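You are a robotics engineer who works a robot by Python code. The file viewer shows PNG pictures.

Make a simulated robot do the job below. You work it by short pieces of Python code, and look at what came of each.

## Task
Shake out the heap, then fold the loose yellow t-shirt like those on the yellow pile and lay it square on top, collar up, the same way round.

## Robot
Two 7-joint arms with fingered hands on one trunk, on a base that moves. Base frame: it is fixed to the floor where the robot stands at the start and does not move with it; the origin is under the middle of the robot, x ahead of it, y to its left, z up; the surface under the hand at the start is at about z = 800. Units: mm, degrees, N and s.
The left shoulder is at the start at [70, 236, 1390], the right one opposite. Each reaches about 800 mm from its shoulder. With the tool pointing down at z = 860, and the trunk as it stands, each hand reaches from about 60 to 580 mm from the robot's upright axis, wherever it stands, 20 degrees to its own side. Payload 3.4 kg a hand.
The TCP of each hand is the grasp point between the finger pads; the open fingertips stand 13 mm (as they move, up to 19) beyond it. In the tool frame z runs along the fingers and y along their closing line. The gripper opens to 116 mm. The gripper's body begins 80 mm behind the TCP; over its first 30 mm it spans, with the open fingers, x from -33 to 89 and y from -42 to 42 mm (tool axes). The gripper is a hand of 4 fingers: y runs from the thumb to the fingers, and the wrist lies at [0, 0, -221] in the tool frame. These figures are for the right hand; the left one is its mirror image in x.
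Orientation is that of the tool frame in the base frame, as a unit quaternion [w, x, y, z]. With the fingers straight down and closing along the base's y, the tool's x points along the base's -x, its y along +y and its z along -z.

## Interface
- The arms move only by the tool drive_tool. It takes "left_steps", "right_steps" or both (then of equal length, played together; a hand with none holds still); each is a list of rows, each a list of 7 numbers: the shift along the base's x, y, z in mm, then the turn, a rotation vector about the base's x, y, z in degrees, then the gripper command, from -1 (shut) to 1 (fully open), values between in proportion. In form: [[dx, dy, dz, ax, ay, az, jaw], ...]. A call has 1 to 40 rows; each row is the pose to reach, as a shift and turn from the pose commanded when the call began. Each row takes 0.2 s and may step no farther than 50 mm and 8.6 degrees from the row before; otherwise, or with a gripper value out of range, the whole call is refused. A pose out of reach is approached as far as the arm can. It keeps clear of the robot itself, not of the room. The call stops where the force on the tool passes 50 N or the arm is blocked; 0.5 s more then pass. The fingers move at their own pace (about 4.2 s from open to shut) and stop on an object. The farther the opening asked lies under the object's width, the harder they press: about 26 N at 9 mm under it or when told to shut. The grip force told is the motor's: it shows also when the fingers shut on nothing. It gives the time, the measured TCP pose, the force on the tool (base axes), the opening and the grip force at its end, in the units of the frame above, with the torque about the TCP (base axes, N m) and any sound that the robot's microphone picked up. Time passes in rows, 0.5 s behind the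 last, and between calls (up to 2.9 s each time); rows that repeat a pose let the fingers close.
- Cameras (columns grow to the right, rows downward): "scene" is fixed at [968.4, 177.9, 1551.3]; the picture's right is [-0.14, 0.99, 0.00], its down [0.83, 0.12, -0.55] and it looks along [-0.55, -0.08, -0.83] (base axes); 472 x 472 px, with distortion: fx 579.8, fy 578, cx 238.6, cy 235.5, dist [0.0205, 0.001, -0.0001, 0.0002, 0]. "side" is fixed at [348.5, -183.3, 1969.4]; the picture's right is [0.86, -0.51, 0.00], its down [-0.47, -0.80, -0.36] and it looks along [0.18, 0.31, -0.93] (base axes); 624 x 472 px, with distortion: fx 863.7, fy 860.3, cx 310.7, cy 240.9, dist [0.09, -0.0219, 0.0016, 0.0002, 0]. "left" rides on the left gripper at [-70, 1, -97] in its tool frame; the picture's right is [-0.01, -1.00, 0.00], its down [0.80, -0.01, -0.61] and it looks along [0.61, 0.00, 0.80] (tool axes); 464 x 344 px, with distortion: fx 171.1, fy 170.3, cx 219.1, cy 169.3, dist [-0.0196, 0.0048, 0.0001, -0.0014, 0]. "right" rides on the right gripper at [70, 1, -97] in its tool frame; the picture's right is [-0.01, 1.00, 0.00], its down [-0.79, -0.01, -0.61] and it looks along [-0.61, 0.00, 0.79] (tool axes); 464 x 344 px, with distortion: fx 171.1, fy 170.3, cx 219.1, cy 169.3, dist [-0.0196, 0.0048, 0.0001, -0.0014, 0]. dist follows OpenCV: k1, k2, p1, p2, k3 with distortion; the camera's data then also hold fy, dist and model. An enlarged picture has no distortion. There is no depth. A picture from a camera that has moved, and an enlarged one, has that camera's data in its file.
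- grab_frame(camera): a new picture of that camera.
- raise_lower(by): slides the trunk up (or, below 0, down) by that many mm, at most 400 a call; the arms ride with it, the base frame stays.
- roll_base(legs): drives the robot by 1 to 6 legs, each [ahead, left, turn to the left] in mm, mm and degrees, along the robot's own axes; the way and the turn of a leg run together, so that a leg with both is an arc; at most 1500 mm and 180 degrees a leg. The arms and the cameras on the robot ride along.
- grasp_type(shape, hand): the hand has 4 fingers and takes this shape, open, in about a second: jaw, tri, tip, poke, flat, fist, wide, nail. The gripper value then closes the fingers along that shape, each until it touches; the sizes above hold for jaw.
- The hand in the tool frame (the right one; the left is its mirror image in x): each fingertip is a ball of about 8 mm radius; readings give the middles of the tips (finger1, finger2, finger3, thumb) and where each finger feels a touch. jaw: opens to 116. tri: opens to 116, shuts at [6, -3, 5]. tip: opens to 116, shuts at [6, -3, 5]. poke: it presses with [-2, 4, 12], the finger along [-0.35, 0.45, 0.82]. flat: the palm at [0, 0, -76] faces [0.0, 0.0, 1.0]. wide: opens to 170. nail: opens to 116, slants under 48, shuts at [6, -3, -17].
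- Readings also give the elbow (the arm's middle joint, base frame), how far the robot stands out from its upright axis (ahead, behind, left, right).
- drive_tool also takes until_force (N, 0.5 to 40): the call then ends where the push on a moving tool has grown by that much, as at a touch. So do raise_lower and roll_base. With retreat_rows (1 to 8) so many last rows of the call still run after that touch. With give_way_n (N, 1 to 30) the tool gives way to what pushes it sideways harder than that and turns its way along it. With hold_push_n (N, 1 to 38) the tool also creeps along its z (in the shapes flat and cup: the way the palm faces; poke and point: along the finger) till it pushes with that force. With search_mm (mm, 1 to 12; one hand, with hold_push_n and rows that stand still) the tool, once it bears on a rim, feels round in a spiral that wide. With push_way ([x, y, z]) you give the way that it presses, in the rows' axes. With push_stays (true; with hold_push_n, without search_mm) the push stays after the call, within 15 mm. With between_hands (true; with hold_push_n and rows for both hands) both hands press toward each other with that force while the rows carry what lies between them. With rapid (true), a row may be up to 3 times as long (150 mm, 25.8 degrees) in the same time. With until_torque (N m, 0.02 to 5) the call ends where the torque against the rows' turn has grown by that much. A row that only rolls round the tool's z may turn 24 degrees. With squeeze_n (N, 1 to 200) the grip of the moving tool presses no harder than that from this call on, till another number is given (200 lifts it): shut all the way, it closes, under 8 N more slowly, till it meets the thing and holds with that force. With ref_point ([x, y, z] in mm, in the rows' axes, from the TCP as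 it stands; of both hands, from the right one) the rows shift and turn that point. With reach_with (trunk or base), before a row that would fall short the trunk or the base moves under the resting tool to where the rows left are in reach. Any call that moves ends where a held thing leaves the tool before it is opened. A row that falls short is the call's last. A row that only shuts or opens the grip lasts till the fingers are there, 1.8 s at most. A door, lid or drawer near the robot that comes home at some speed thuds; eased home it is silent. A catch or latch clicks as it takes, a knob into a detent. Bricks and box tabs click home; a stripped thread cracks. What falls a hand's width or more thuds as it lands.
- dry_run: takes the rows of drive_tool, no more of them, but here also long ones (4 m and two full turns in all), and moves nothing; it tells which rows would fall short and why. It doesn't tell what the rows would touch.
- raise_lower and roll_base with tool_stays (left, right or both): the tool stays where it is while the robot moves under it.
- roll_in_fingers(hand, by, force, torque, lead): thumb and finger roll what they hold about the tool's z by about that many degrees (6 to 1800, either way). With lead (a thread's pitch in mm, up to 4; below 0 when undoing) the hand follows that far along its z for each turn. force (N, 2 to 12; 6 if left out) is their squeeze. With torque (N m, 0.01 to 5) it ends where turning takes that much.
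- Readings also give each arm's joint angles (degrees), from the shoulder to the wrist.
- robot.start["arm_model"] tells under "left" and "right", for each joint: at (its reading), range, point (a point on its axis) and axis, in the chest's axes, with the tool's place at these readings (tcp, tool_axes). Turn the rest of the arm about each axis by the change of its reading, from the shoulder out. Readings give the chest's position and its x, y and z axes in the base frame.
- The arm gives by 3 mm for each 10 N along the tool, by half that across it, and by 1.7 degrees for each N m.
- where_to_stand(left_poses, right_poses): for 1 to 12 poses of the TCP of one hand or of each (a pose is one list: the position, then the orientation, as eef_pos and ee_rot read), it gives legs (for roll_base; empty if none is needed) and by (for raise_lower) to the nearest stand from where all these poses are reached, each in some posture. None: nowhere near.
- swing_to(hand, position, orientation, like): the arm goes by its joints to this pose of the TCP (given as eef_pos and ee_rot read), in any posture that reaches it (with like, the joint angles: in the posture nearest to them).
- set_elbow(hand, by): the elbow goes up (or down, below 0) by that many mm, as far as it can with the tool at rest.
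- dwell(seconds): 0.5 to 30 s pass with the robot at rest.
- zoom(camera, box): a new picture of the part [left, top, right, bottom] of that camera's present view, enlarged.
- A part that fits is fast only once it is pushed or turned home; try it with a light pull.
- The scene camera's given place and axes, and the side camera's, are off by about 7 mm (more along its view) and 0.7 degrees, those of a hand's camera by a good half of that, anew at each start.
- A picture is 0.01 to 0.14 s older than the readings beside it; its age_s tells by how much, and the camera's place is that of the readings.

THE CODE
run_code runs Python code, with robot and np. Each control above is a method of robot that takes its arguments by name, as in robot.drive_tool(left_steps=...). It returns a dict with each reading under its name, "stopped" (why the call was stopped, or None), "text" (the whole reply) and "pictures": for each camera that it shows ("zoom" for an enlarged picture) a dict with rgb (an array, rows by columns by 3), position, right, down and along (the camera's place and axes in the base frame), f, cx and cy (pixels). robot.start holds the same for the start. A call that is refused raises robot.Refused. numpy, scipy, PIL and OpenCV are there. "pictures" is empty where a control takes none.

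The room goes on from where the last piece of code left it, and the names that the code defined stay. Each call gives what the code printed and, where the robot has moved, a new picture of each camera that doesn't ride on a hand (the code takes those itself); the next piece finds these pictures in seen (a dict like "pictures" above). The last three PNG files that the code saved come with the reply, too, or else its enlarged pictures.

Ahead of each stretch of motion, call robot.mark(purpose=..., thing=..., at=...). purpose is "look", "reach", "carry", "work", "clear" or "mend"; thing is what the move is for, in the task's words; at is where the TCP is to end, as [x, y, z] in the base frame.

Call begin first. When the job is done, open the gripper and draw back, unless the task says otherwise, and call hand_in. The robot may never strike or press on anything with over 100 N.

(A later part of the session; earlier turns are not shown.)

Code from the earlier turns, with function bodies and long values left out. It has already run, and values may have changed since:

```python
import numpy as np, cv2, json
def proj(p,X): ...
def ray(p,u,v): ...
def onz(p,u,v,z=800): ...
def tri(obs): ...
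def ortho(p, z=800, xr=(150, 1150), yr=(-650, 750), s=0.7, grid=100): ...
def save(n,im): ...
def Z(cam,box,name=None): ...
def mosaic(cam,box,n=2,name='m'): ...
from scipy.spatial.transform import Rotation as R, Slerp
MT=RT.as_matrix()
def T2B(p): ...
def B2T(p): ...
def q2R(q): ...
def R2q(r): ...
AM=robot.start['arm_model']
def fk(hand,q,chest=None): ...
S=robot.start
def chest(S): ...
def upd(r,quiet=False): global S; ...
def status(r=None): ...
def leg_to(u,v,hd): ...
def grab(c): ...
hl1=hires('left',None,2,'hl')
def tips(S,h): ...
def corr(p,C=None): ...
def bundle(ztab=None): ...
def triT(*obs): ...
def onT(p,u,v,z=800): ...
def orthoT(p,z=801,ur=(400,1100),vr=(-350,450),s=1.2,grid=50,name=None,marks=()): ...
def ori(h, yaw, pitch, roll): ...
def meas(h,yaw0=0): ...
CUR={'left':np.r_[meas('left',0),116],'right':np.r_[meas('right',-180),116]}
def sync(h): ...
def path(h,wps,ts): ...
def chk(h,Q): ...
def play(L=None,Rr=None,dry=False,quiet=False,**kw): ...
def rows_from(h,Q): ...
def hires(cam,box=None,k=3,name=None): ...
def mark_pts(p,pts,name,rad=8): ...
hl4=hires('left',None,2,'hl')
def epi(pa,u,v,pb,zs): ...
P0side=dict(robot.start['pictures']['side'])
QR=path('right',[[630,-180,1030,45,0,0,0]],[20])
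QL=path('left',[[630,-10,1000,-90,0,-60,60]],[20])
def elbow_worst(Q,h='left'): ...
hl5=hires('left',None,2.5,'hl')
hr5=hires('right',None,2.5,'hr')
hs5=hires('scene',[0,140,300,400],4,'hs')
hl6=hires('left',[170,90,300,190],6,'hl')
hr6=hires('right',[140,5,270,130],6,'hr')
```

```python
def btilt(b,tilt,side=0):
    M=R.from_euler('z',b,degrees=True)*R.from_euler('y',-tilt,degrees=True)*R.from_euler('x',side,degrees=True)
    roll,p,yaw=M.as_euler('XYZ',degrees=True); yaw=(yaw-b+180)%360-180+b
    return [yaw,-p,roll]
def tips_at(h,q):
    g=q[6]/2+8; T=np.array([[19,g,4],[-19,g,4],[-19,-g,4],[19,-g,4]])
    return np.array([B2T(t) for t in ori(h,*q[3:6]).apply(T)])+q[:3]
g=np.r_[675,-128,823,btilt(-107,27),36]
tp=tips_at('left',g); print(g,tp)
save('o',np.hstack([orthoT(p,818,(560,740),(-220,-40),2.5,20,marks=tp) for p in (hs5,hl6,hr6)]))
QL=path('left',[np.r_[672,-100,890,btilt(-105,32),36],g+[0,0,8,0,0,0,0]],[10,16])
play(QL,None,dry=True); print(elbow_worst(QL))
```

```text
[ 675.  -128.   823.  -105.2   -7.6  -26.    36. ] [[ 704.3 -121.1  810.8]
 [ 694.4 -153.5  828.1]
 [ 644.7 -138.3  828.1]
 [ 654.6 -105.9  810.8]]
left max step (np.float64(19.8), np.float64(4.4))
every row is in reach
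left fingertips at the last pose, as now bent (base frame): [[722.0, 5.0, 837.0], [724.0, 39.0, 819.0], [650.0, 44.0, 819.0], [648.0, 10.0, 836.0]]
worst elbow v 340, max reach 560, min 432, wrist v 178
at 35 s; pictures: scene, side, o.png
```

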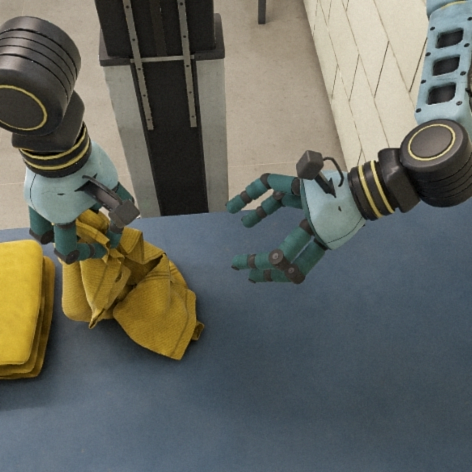

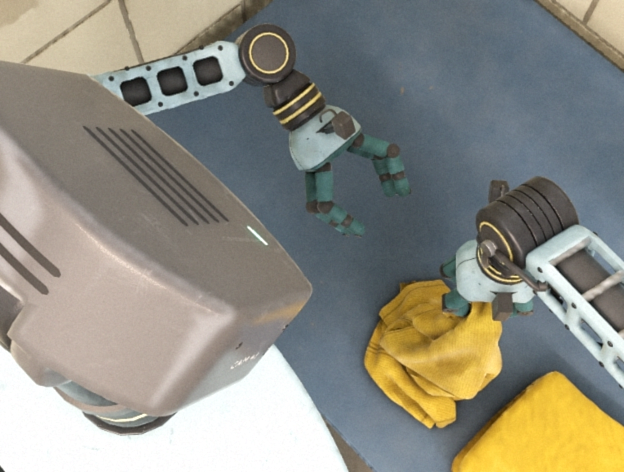

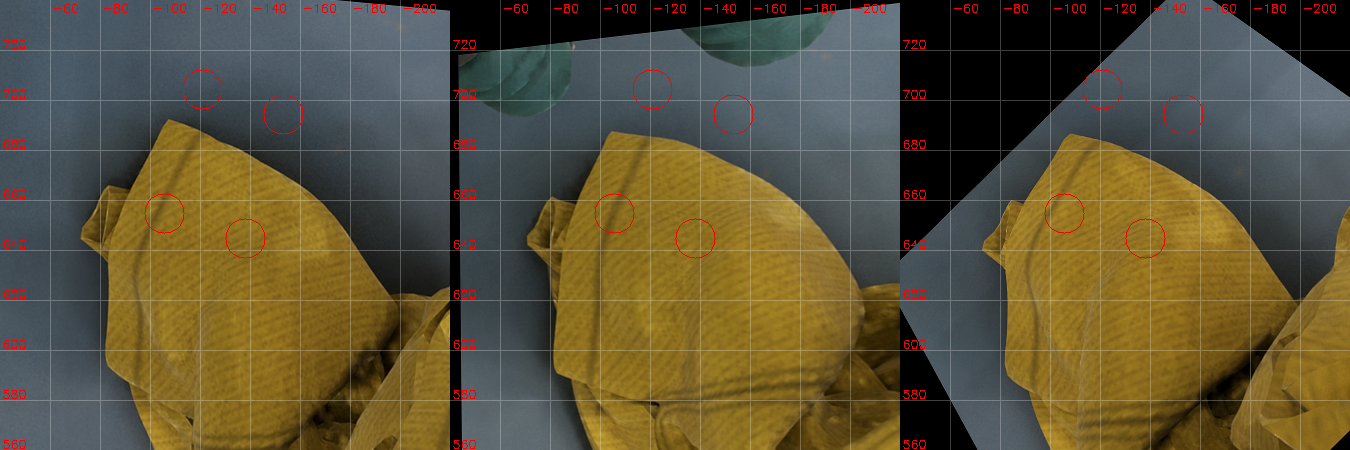

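```python
g=np.r_[676.5,-129,823,btilt(-107,25),36]
robot.mark(purpose='reach',thing='second sleeve of the t-shirt',at=T2B(g[:3]).tolist())
play(path('left',[np.r_[672,-100,890,btilt(-105,32),36],g+[0,0,10,0,0,0,0]],[10,16]),None)
r=play(path('left',[g+[0,0,-8,0,0,0,0]],[6]),None,until_force=4)
print([B2T(x) for x in tips(S,'left')])
hl7=hires('left',[100,60,360,260],3.5,'hl')
```

```text
t 38.9 stopped None | base [256.1, -55.4, 13.1] T [ 241.4 -112.1 1389.7]
left T [ 675.5 -129.6  833.3] z [-0.13, -0.41, -0.9] y [0.96, -0.29, -0.0] F [0.5, -0.1, 2.5] gap 36.4 gf 0.1 elbowT [ 469.6  109.2 1168. ] q [32.5, 1.6, -51.6, 45.7, 54.8, -62.9, 7.3]
right T [ 629.6 -181.7 1030. ] z [0.0, -0.0, -1.0] y [0.71, -0.71, 0.0] F [0.3, -0.6, -0.9] gap 15.1 gf 26.1 elbowT [ 547.2 -466.  1326. ] q [76.4, 31.4, -100.3, 108.4, -107.0, 77.7, -55.2]
   left joints allow a turn about the tool's z of : [180.0, -170.0]
["left joints allow a turn about the tool's z of: [180.0, -170.0]"]
t 40.4 stopped stopped in row 5 (left hand): the force on the tool changed by as much as was asked; the commanded pose now lies on the row's line, as far along as the tool got | base [256.1, -55.4, 13.1] T [ 241.6 -111.9 1389.6]
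left T [ 676.7 -129.7  826.2] z [-0.13, -0.41, -0.9] y [0.96, -0.29, -0.0] F [0.3, 0.0, 5.5] gap 36.6 gf 0.0 elbowT [ 473.1  102.2 1171. ] q [33.3, -0.1, -51.3, 41.7, 55.2, -61.7, 5.3]
right T [ 629.8 -181.5 1029.9] z [0.0, -0.0, -1.0] y [0.71, -0.71, 0.0] F [-0.3, -0.4, -1.1] gap 15.1 gf 26.3 elbowT [ 547.2 -466.  1326. ] q [76.4, 31.3, -100.3, 108.3, -107.0, 77.7, -55.2]
   left joints allow a turn about the tool's z of : [180.0, -170.0]
   stopped in row 5 (left hand) : the force on the tool changed by as much as was asked; the commanded pose now lies on the row's line, as far along as the tool got
["left joints allow a turn about the tool's z of: [180.0, -170.0]", "stopped in row 5 (left hand): the force on the tool changed by as much as was asked; the commanded pose now lies on the row's line, as far along as the tool got"]
[array([ 696.2, -155.7,  829. ]), array([ 706.1, -123.1,  813.6]), array([ 656.4, -107.3,  814.7]), array([ 645.7, -140. ,  830.2])]
at 40 s; pictures: scene, side, hl.png
```

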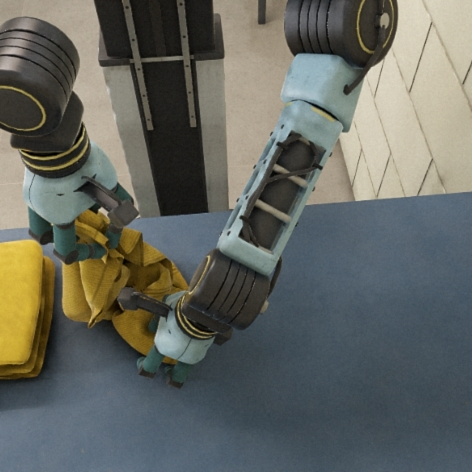

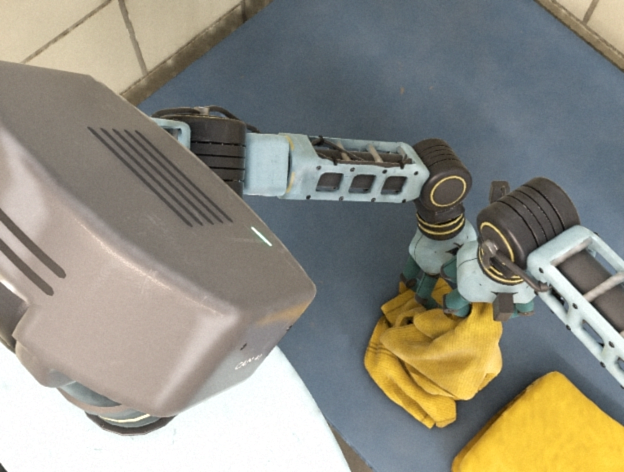

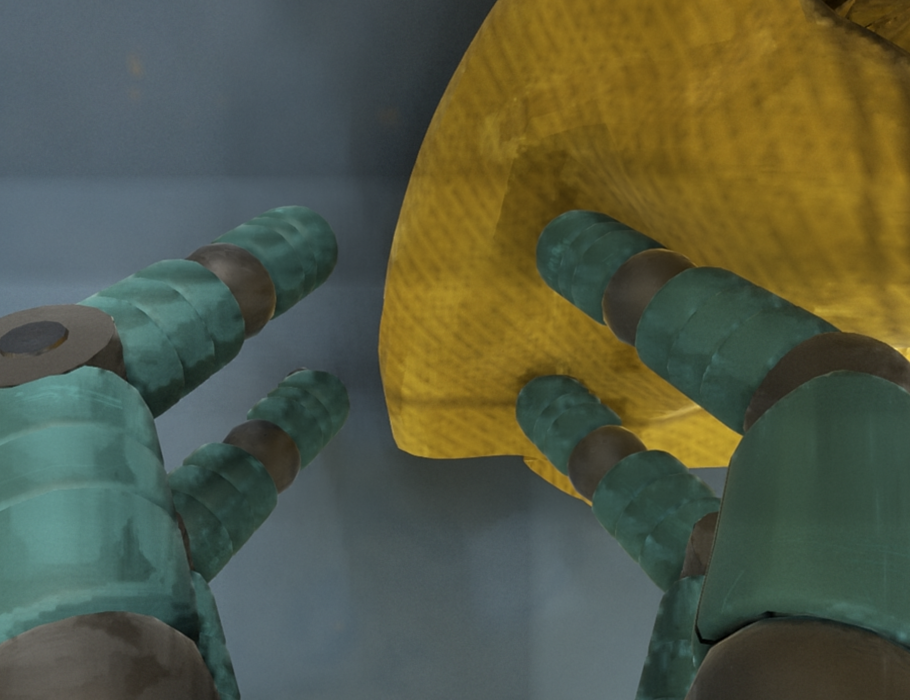

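```python
def pinch_rows(h,n=9,hold=2):
    c=CUR[h]; Q=np.repeat(c[None],n+hold,0); Q[:n,6]=np.linspace(c[6],0,n+1)[1:]; Q[n:,6]=0; return Q
r=play(pinch_rows('left',8),None,hold_push_n=4,push_way=[0,0,-1])
hl7=hires('left',[100,60,360,260],3.5,'hl')
```

```text
t 45.5 stopped None | base [256.1, -55.4, 13.1] T [ 241.  -112.  1389.7]
left T [ 676.  -129.9  823.3] z [-0.12, -0.41, -0.9] y [0.96, -0.29, -0.0] F [-0.5, -0.2, 4.3] gap 5.8 gf 25.4 elbowT [ 472.4   99.3 1172. ] q [33.4, -0.6, -51.2, 40.5, 55.3, -61.0, 4.6]
right T [ 629.4 -181.5 1030.1] z [0.0, -0.0, -1.0] y [0.71, -0.71, 0.0] F [0.1, -0.9, -1.0] gap 15.1 gf 26.1 elbowT [ 547.2 -466.  1326. ] q [76.4, 31.3, -100.3, 108.3, -107.0, 77.7, -55.2]
   left_mean force : [0.17, -0.23, 3.11]
   right_mean force : [-0.05, -0.77, -0.87]
   left joints allow a turn about the tool's z of : [180.0, -170.0]
['left_mean force: [0.17, -0.23, 3.11]', 'right_mean force: [-0.05, -0.77, -0.87]', "left joints allow a turn about the tool's z of: [180.0, -170.0]"]
at 46 s; pictures: scene, side, hl.png
```

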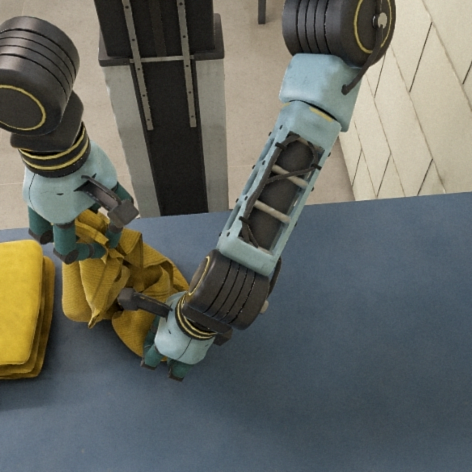

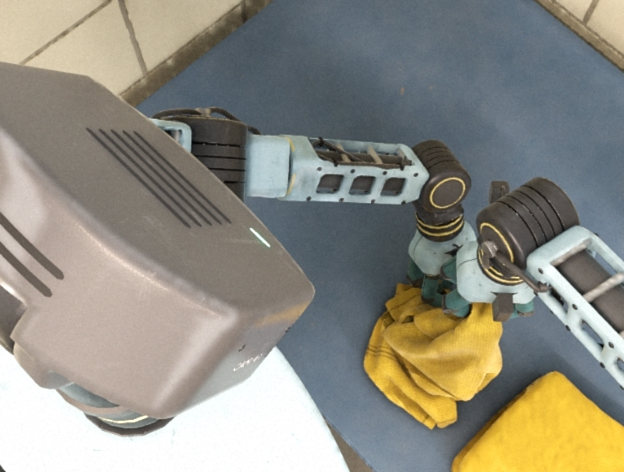

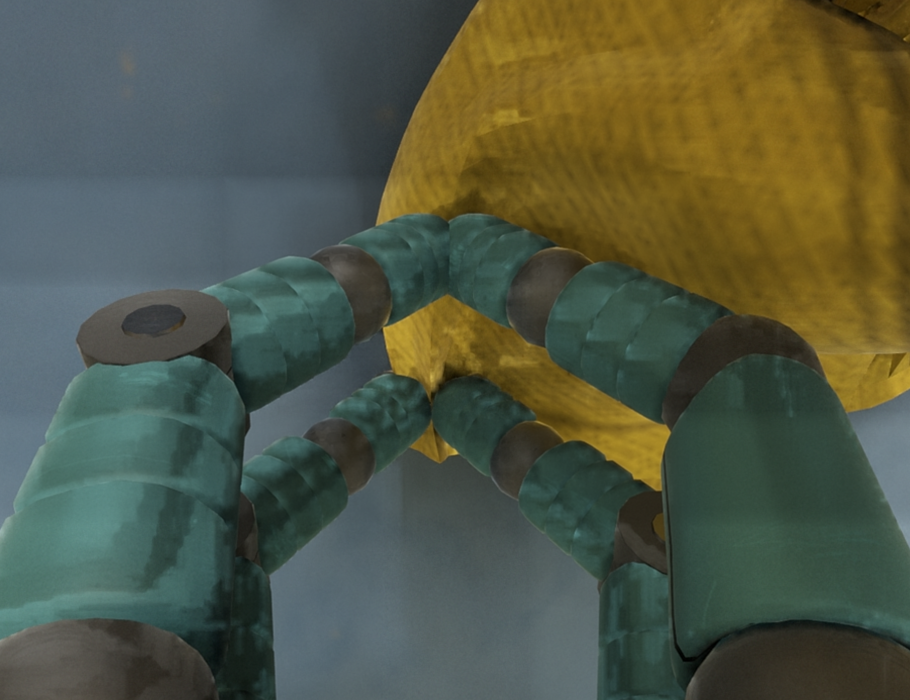

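```python
robot.mark(purpose='work',thing='shake out the t-shirt by its sleeves',at=T2B([660,40,1060]).tolist())
c=CUR['left'].copy()
QL=path('left',[c+[0,6,30,0,0,0,0],[665,-40,950,-95,0,-35,0],[655,50,1060,-85,0,-45,0]],[4,11,20])
QR=path('right',[[630,-185,1035,48,0,0,0],[650,-230,1075,70,0,25,0]],[6,20])
print(elbow_worst(QL)); play(QL,QR)
hs8=hires('scene',[0,60,400,420],3,'hs'); hl8=hires('left',None,2,'hl'); hr8=hires('right',None,2,'hr')
```

```text
worst elbow v 366, max reach 562, min 398, wrist v 206
t 46.9 stopped stopped in row 5 (left hand): the held thing left the tool; the commanded pose is now the measured one | base [256.1, -55.4, 13.1] T [ 241.3 -111.8 1389.6]
left T [ 675.4 -123.3  854. ] z [-0.12, -0.41, -0.91] y [0.96, -0.29, 0.0] F [0.2, -0.3, 1.1] gap 0.0 gf 0.0 elbowT [ 464.6  127.8 1164. ] q [31.1, 5.4, -51.2, 54.9, 53.7, -66.8, 11.5]
right T [ 629.7 -184.1 1033. ] z [-0.0, -0.0, -1.0] y [0.73, -0.69, -0.0] F [0.0, -0.2, -0.5] gap 15.1 gf 26.1 elbowT [ 546.5 -469.  1328. ] q [76.8, 32.0, -100.2, 108.9, -106.6, 77.8, -57.0]
   left joints allow a turn about the tool's z of : [190.0, -170.0]
   right joints allow a turn about the tool's z of : [260.0, -110.0]
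   stopped in row 5 (left hand) : the held thing left the tool; the commanded pose is now the measured one
["left joints allow a turn about the tool's z of: [190.0, -170.0]", "right joints allow a turn about the tool's z of: [260.0, -110.0]", 'stopped in row 5 (left hand): the held thing left the tool; the commanded pose is now the measured one']
at 48 s; pictures: scene, side, hs.png, hl.png, hr.png
```

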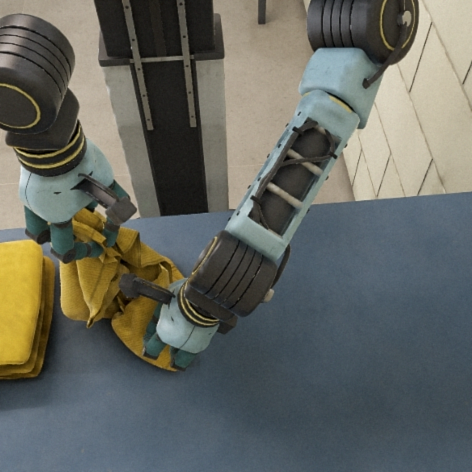

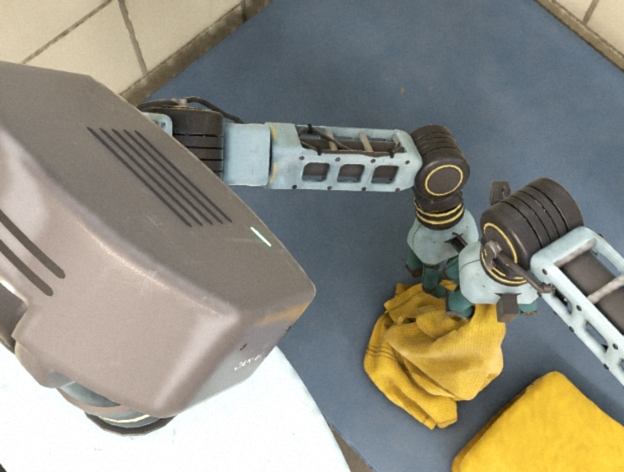

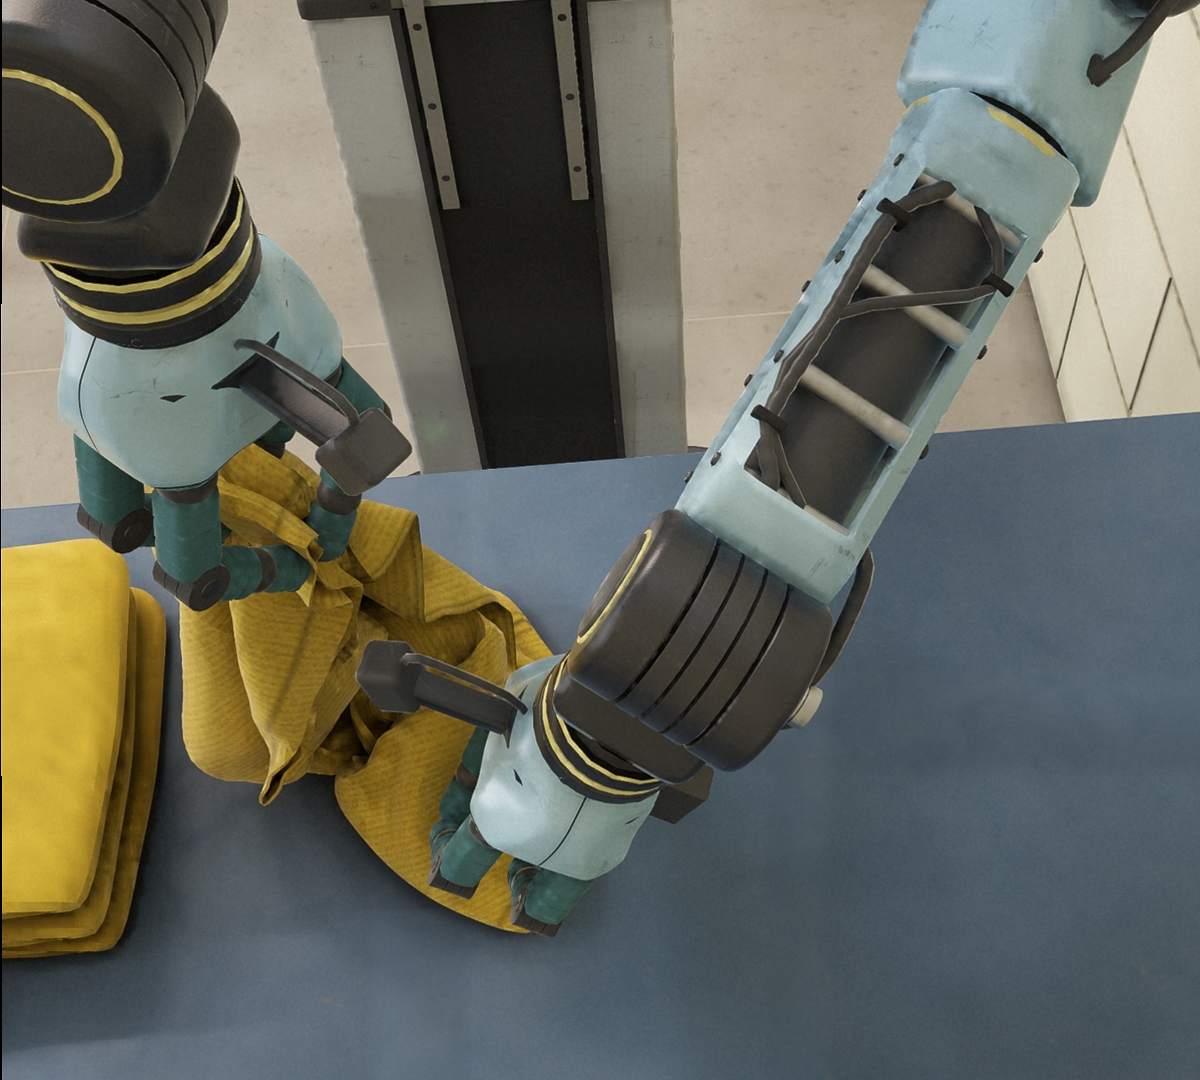

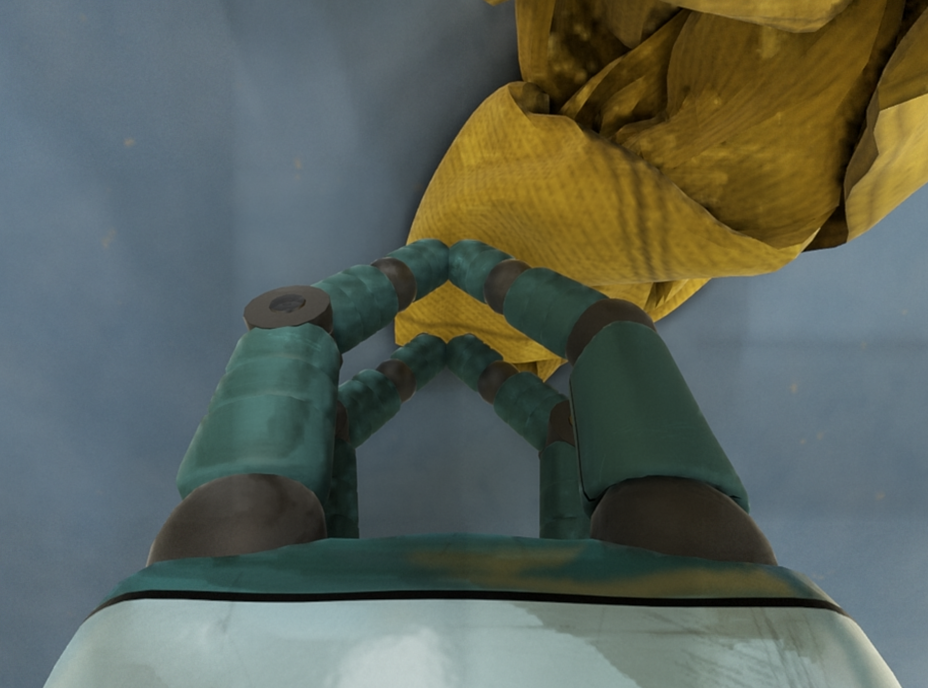

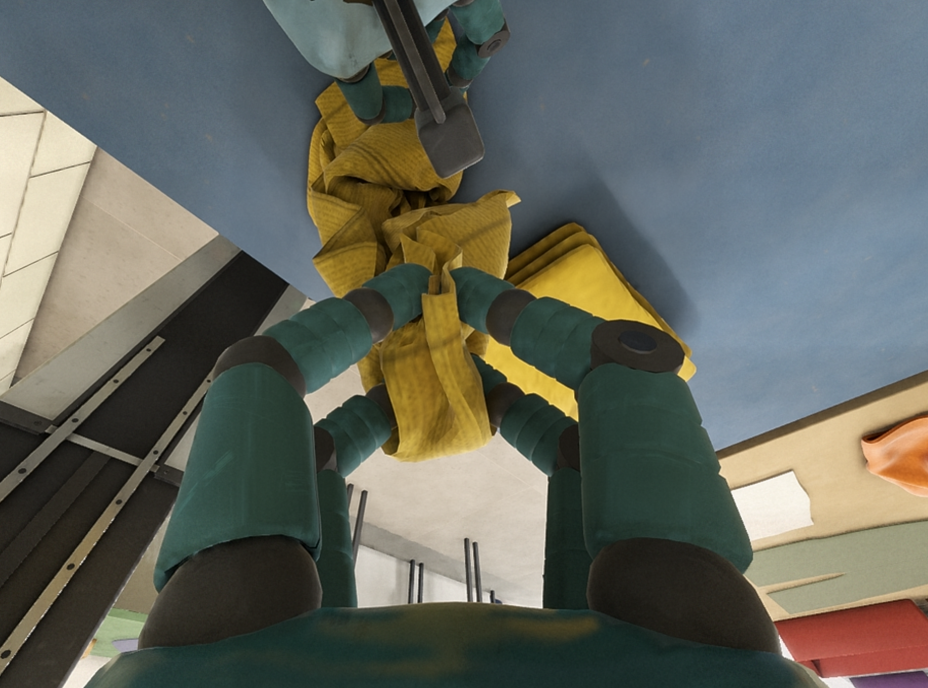

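```python
robot.mark(purpose='mend',thing='second sleeve of the t-shirt (slipped; pinch again, deeper)',at=T2B([672,-125,820]).tolist())
CUR['left'][6]=0
play(path('left',[np.r_[675,-118,862,btilt(-105,20),62]],[11]),None)
hl9=hires('left',[100,30,400,260],3.5,'hl'); hr9=hires('right',[120,0,300,130],5,'hr'); hs9=hires('scene',[80,260,240,400],5,'hs')
```

```text
t 50.4 stopped None | base [256.1, -55.4, 13.1] T [ 241.4 -112.  1389.7]
left T [ 675.2 -117.9  861.7] z [-0.09, -0.33, -0.94] y [0.97, -0.26, -0.0] F [0.3, -0.1, 0.9] gap 60.9 gf 0.1 elbowT [ 463.   134.3 1163. ] q [30.8, 6.8, -53.2, 60.5, 48.4, -69.2, 19.9]
right T [ 629.8 -184.1 1033. ] z [-0.0, -0.0, -1.0] y [0.73, -0.69, -0.0] F [0.0, -0.6, -0.7] gap 15.1 gf 26.0 elbowT [ 546.7 -468.  1328. ] q [76.8, 32.0, -100.2, 108.8, -106.6, 77.8, -57.0]
   left joints allow a turn about the tool's z of : [200.0, -160.0]
["left joints allow a turn about the tool's z of: [200.0, -160.0]"]
at 50 s; pictures: scene, side, hl.png, hr.png, hs.png
```

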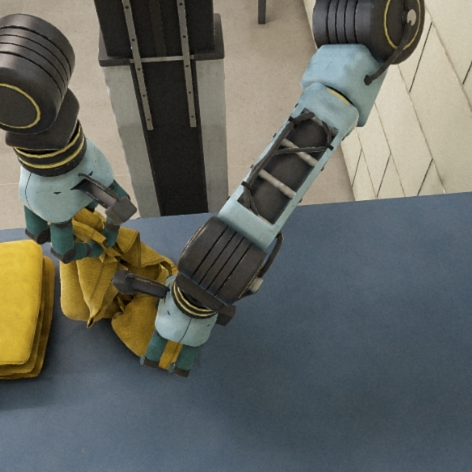

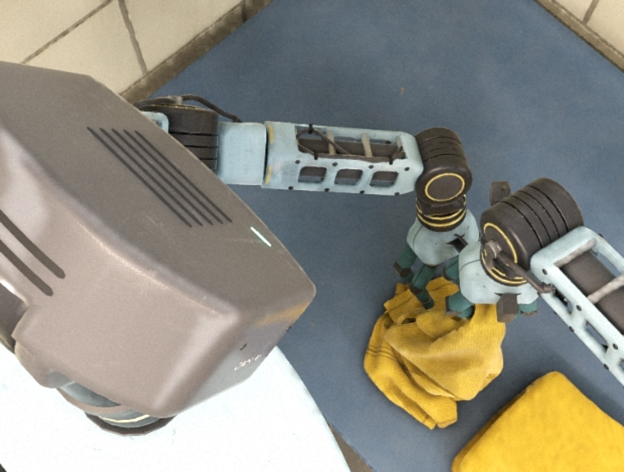

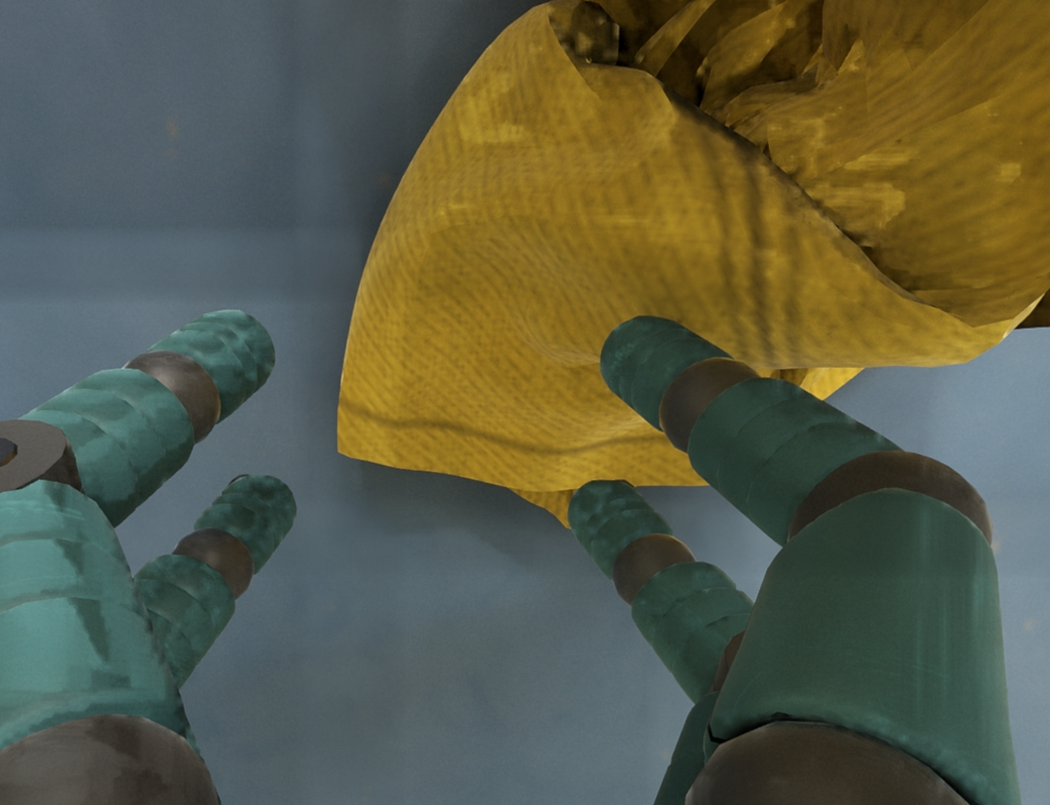

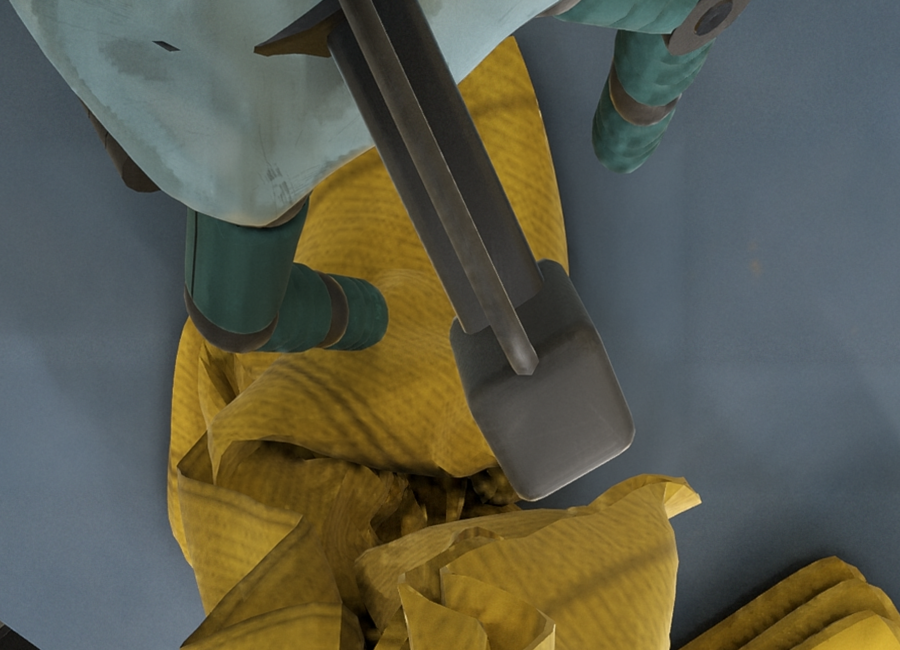

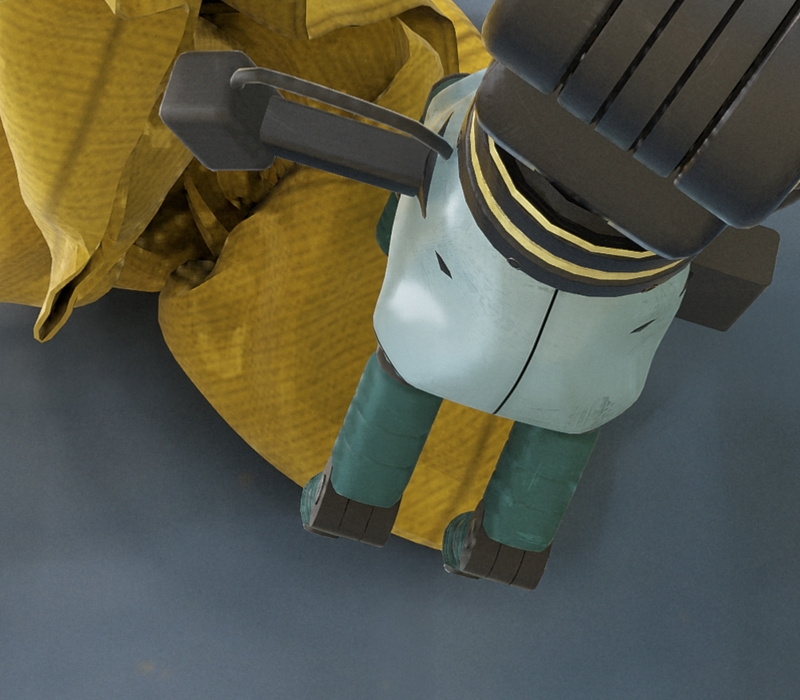

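```python
print('corner',triT((hl9,338,452),(hr9,513,37)))
print('shoulder',triT((hl9,548,3),(hs9,160,300)))
print('hem bit',onT(hl9,568,527,812),onT(hl9,510,490,812))
for z in (815,825,835): print(z,[onT(hl9,*q,z) for q in [(345,350),(380,230),(440,115)]], proj(corr(hs9),[onz(corr(hl9),*q,z) for q in [(345,350),(380,230),(440,115)]]).round().tolist())
g=np.r_[672,-126,818,btilt(-103,14),66]; tp=tips_at('left',g); print(tp)
save('o',np.hstack([orthoT(p,820,(560,740),(-220,-40),2.5,20,marks=tp) for p in (hs9,hl9,hr9)]))
```

```text
corner (array([ 703.8, -112.6,  806.3]), array([1.8, 1.8]))
shoulder (array([ 634.5, -195.2,  836.4]), array([0.6, 0.6]))
hem bit [646.3 -77.  812. ] [660.2 -92.1 812. ]
815 [array([ 694., -141.,  815.]), array([ 677.5, -166.4,  815. ]), array([ 657.4, -186.8,  815. ])] [[374.0, 521.0], [279.0, 471.0], [205.0, 409.0]]
825 [array([ 692.6, -141.5,  825. ]), array([ 677.2, -165.3,  825. ]), array([ 658.3, -184.3,  825. ])] [[367.0, 502.0], [278.0, 456.0], [208.0, 396.0]]
835 [array([ 691.3, -141.9,  835. ]), array([ 676.9, -164.1,  835. ]), array([ 659.3, -181.8,  835. ])] [[361.0, 484.0], [276.0, 440.0], [210.0, 384.0]]
[[ 715.9 -118.2  809.5]
 [ 707.6 -154.1  818.7]
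 [ 627.7 -135.7  818.7]
 [ 636.   -99.8  809.5]]
at 50 s; pictures: o.png
```

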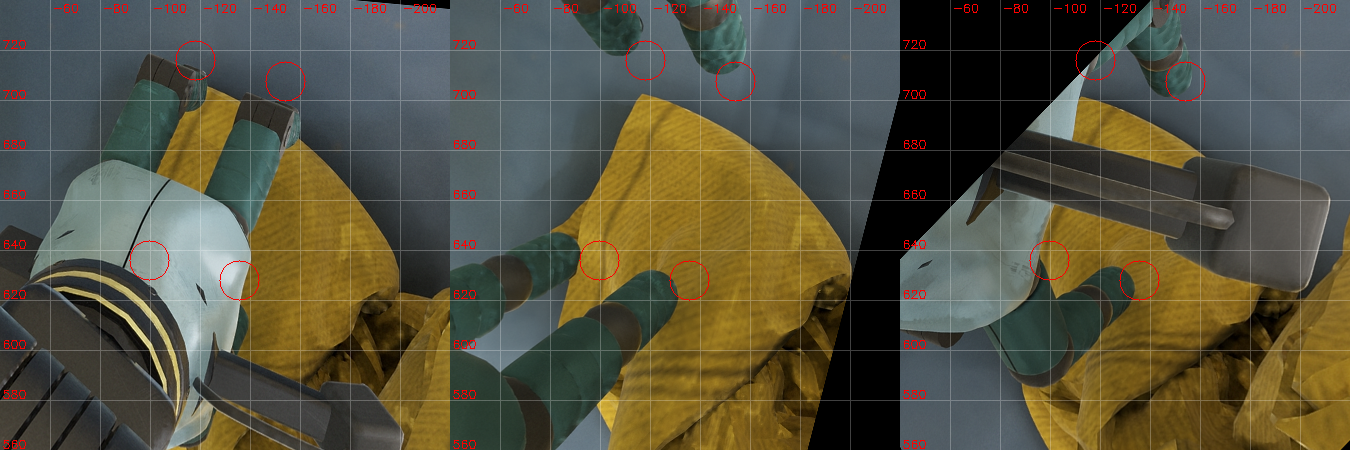

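```python
g=np.r_[671,-131,817,btilt(-112,12,-3),54]; tp=tips_at('left',g); print(tp)
g2=np.r_[671,-131,817,btilt(-112,12,3),54]; print(tips_at('left',g2))
play(path('left',[g],[6]),None,dry=True);
```

```text
[[ 709.7 -127.9  807.4]
 [ 695.8 -162.4  815.3]
 [ 631.3 -135.5  818.8]
 [ 645.2 -101.   810.9]]
[[ 710.4 -127.4  810.9]
 [ 696.5 -161.8  818.8]
 [ 631.4 -136.3  815.3]
 [ 645.3 -101.9  807.4]]
left max step (np.float64(11.3), np.float64(2.8))
every row is in reach
left fingertips at the last pose, as now bent (base frame): [[717.0, -3.0, 814.0], [724.0, 34.0, 806.0], [648.0, 47.0, 810.0], [643.0, 10.0, 818.0]]
at 50 s; pictures: scene, side
```

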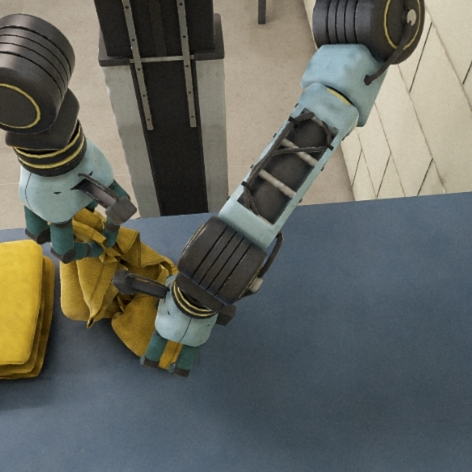

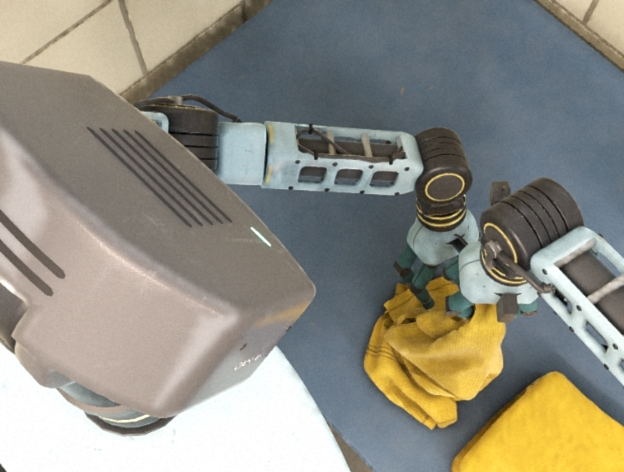

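```python
g=np.r_[671,-131,817,btilt(-112,10,-3),54]
Q=path('left',[g+[0,0,14,0,0,0,0]],[5]); play(Q,None,quiet=True)
r=play(path('left',[g+[0,0,-8,0,0,0,0]],[6]),None,until_force=6)
print([B2T(x) for x in tips(S,'left')])
r=play(pinch_rows('left',12),None,hold_push_n=7,push_way=[0,0,-1])
print([B2T(x) for x in tips(S,'left')])
hl7=hires('left',[100,60,360,260],3.5,'hl')
```

```text
["left joints allow a turn about the tool's z of: [190.0, -160.0]"]
t 53.6 stopped stopped in row 5 (left hand): the force on the tool changed by as much as was asked; the commanded pose now lies on the row's line, as far along as the tool got | base [256.1, -55.4, 13.1] T [ 241.8 -112.2 1389.6]
left T [ 672.1 -132.   820.1] z [-0.12, -0.14, -0.98] y [0.92, -0.38, -0.06] F [-0.6, -0.2, 3.0] gap 54.1 gf 0.2 elbowT [ 484.1   60.7 1189. ] q [38.1, -8.3, -59.1, 33.6, 42.8, -65.5, 13.5]
right T [ 630.1 -184.3 1032.8] z [-0.0, -0.0, -1.0] y [0.73, -0.69, -0.0] F [0.0, -0.7, -0.7] gap 15.1 gf 26.2 elbowT [ 546.7 -468.  1328. ] q [76.8, 32.0, -100.2, 108.8, -106.6, 77.8, -57.0]
   left joints allow a turn about the tool's z of : [190.0, -150.0]
   stopped in row 5 (left hand) : the force on the tool changed by as much as was asked; the commanded pose now lies on the row's line, as far along as the tool got
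["left joints allow a turn about the tool's z of: [190.0, -150.0]", "stopped in row 5 (left hand): the force on the tool changed by as much as was asked; the commanded pose now lies on the row's line, as far along as the tool got"]
[array([ 697.1, -164. ,  816.1]), array([ 710.7, -128.3,  810. ]), array([ 645.9, -101.1,  815. ]), array([ 632.6, -136. ,  820.2])]
t 60.8 stopped None | base [256.1, -55.4, 13.1] T [ 240.6 -112.3 1389.7]
left T [ 671.4 -132.2  816.3] z [-0.12, -0.14, -0.98] y [0.92, -0.38, -0.06] F [0.1, 0.1, 6.7] gap 11.2 gf 25.6 elbowT [ 484.9   55.3 1191. ] q [38.5, -9.5, -58.9, 30.8, 42.8, -64.2, 12.5]
right T [ 629.5 -184.4 1033.1] z [-0.0, -0.0, -1.0] y [0.73, -0.69, -0.0] F [0.2, -0.6, -0.9] gap 15.1 gf 26.0 elbowT [ 546.7 -468.  1328. ] q [76.8, 32.0, -100.2, 108.7, -106.6, 77.8, -57.1]
   left_mean force : [0.22, 0.47, 6.6]
   left_touch : [None, [23.0, 7.9, 11.6], None, None]
   right_mean force : [0.1, -0.5, -0.75]
   left joints allow a turn about the tool's z of : [180.0, -150.0]
['left_mean force: [0.22, 0.47, 6.6]', 'left_touch: [-, [23.0, 7.9, 11.6], -, -]', 'right_mean force: [0.1, -0.5, -0.75]', "left joints allow a turn about the tool's z of: [180.0, -150.0]"]
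[array([ 670. , -152.2,  816.9]), array([ 686.2, -118.3,  810.1]), array([ 669.9, -112.3,  810.8]), array([ 655.2, -146.1,  816.7])]
at 61 s; pictures: scene, side, hl.png
```

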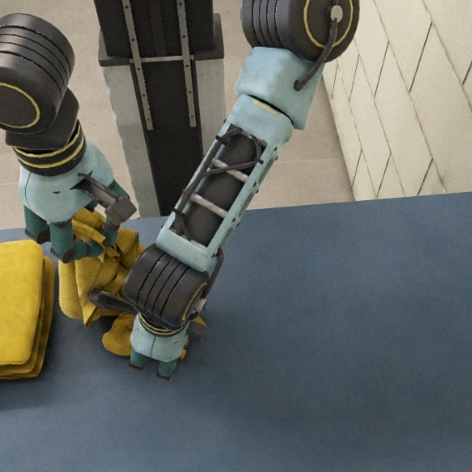

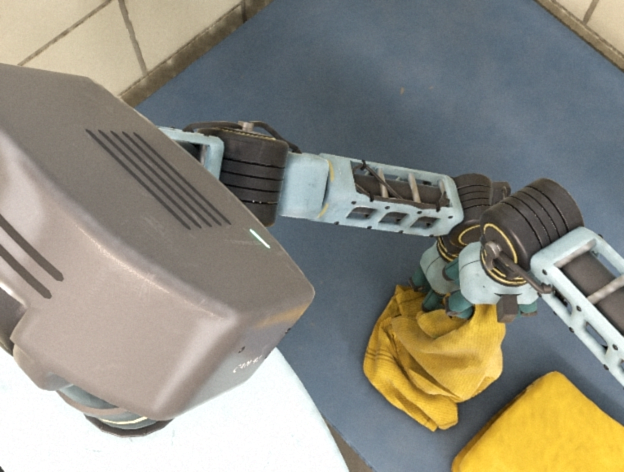

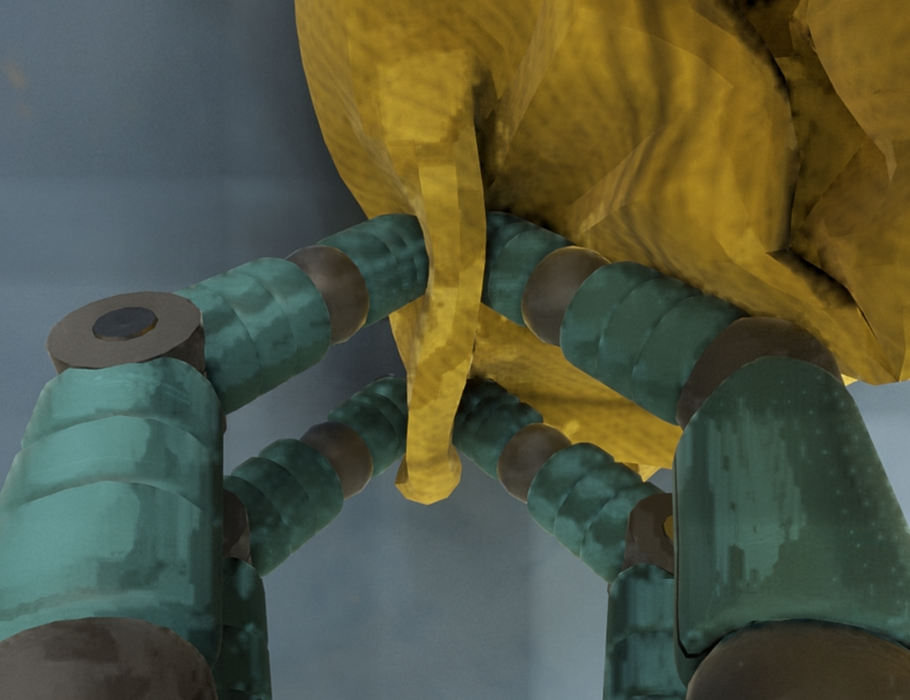

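```python
robot.mark(purpose='work',thing='shake out the t-shirt by its sleeves',at=T2B([655,50,1060]).tolist())
c=CUR['left'].copy()
QL=path('left',[np.r_[c[:3]+[0,8,30],c[3:6]+[2,0,-4],0],[665,-40,950,-100,0,-30,0],[655,50,1060,-85,0,-45,0]],[4,11,20])
QR=path('right',[[630,-190,1037,50,0,0,0],[650,-230,1075,70,0,25,0]],[6,20])
print(elbow_worst(QL)); play(QL,QR)
hs8=hires('scene',[0,60,400,420],3,'hs'); hl8=hires('left',None,2,'hl'); hr8=hires('right',None,2,'hr')
```

```text
worst elbow v 366, max reach 572, min 398, wrist v 206
t 65.3 stopped None | base [256.1, -55.4, 13.1] T [ 240.7 -111.4 1389.7]
left T [ 654.9   51.1 1057.8] z [0.0, -0.71, -0.7] y [1.0, 0.06, -0.06] F [0.6, -0.4, 2.6] gap 9.5 gf 11.0 elbowT [ 365.5  311.8 1197. ] q [8.9, 44.9, -17.8, 105.7, 87.2, -78.5, 27.2]
right T [ 650.3 -229.7 1075.3] z [0.0, 0.42, -0.91] y [0.94, -0.31, -0.15] F [-0.2, 1.0, -1.1] gap 14.6 gf 25.3 elbowT [ 470.4 -563.2 1341. ] q [73.6, 57.8, -92.3, 115.2, -90.3, 58.2, -106.2]
   left joints allow a turn about the tool's z of : [200.0, -140.0]
   right joints allow a turn about the tool's z of : [270.0, -60.0]
["left joints allow a turn about the tool's z of: [200.0, -140.0]", "right joints allow a turn about the tool's z of: [270.0, -60.0]"]
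at 66 s; pictures: scene, side, hs.png, hl.png, hr.png
```

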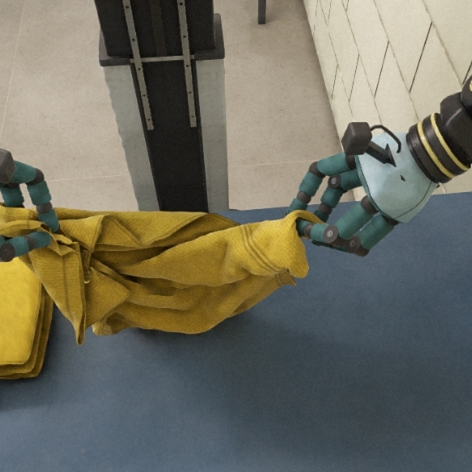

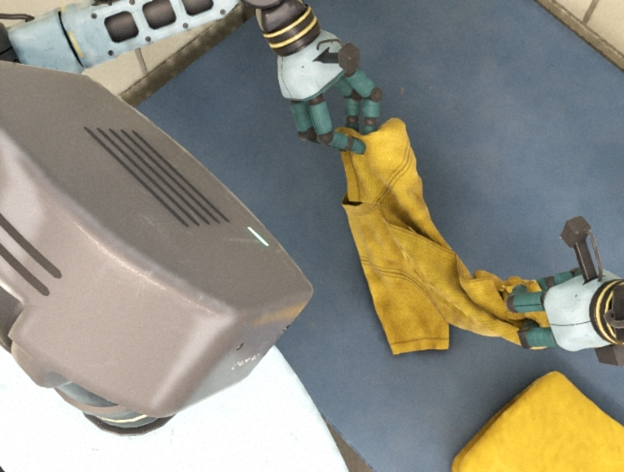

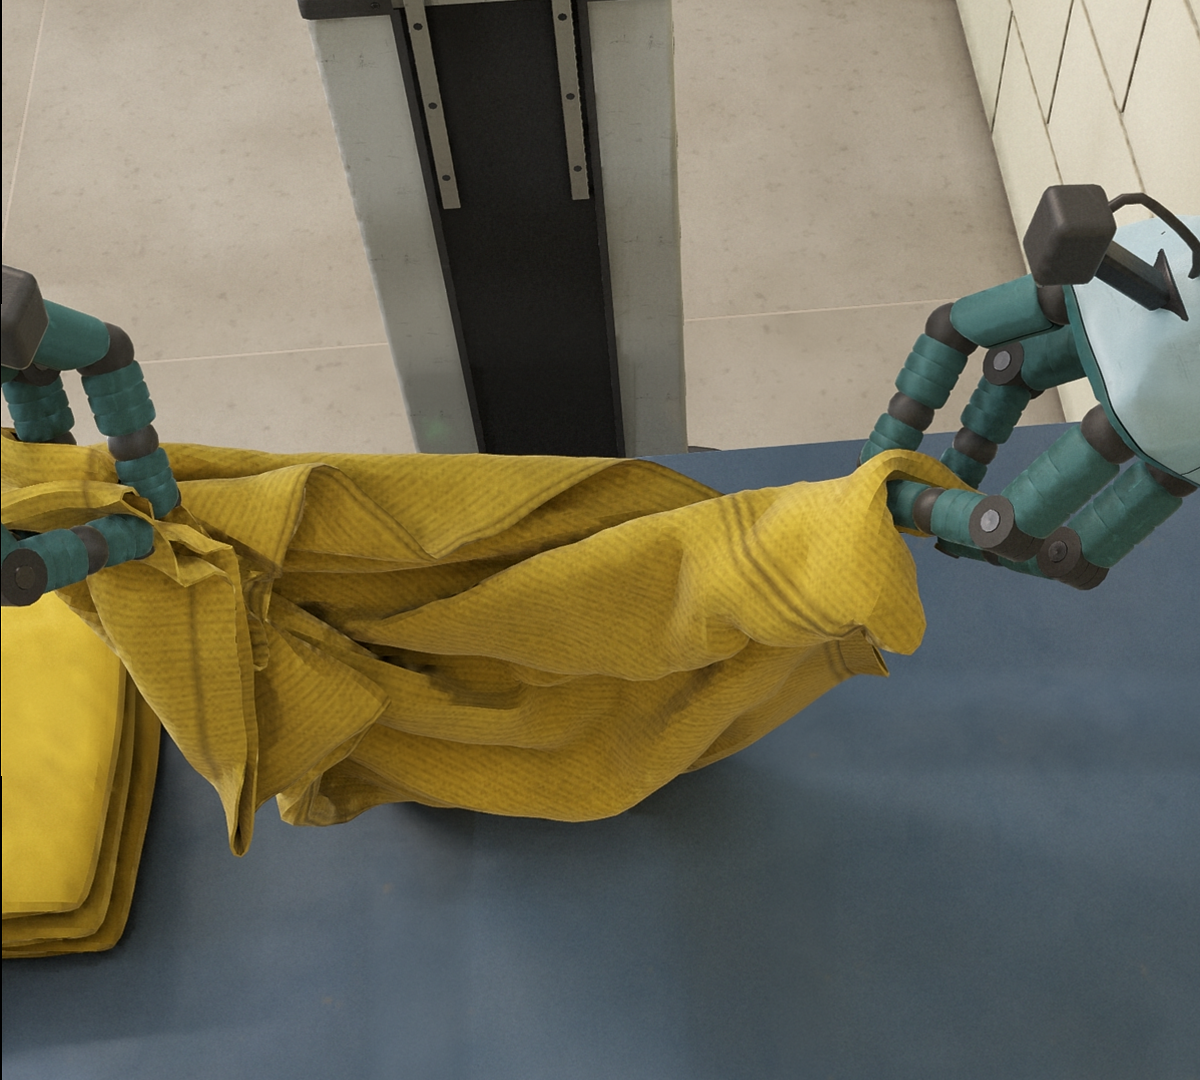

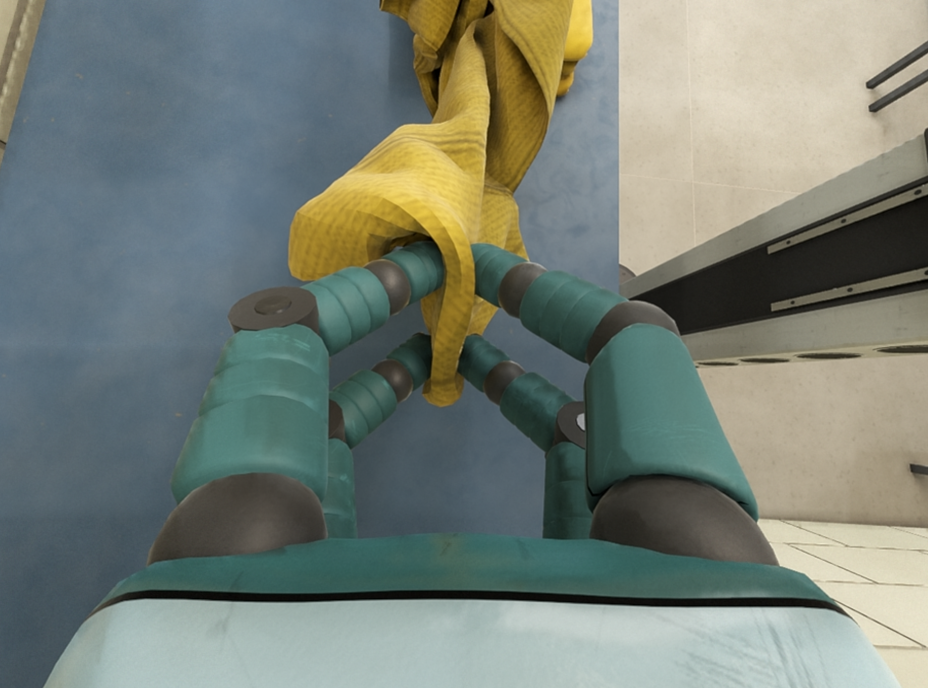

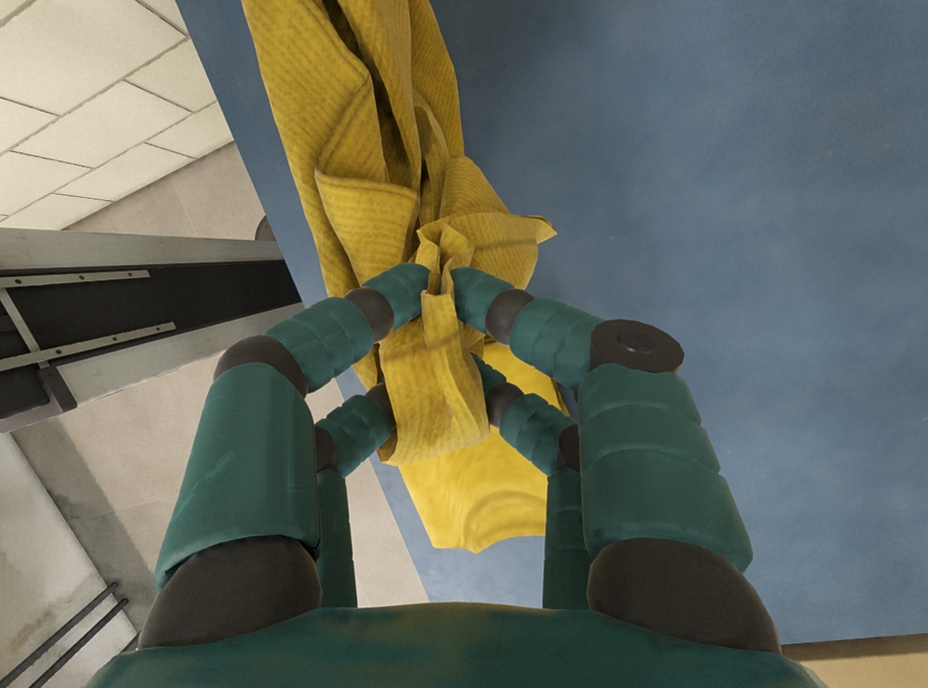

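```python
hd8=hires('side',[310,90,590,380],4,'hd'); hs8=hires('scene',[0,180,160,360],6,'hs'); hr8=hires('right',[110,0,300,260],4.5,'hr')
```

```text
at 66 s; pictures: hd.png, hs.png, hr.png
```

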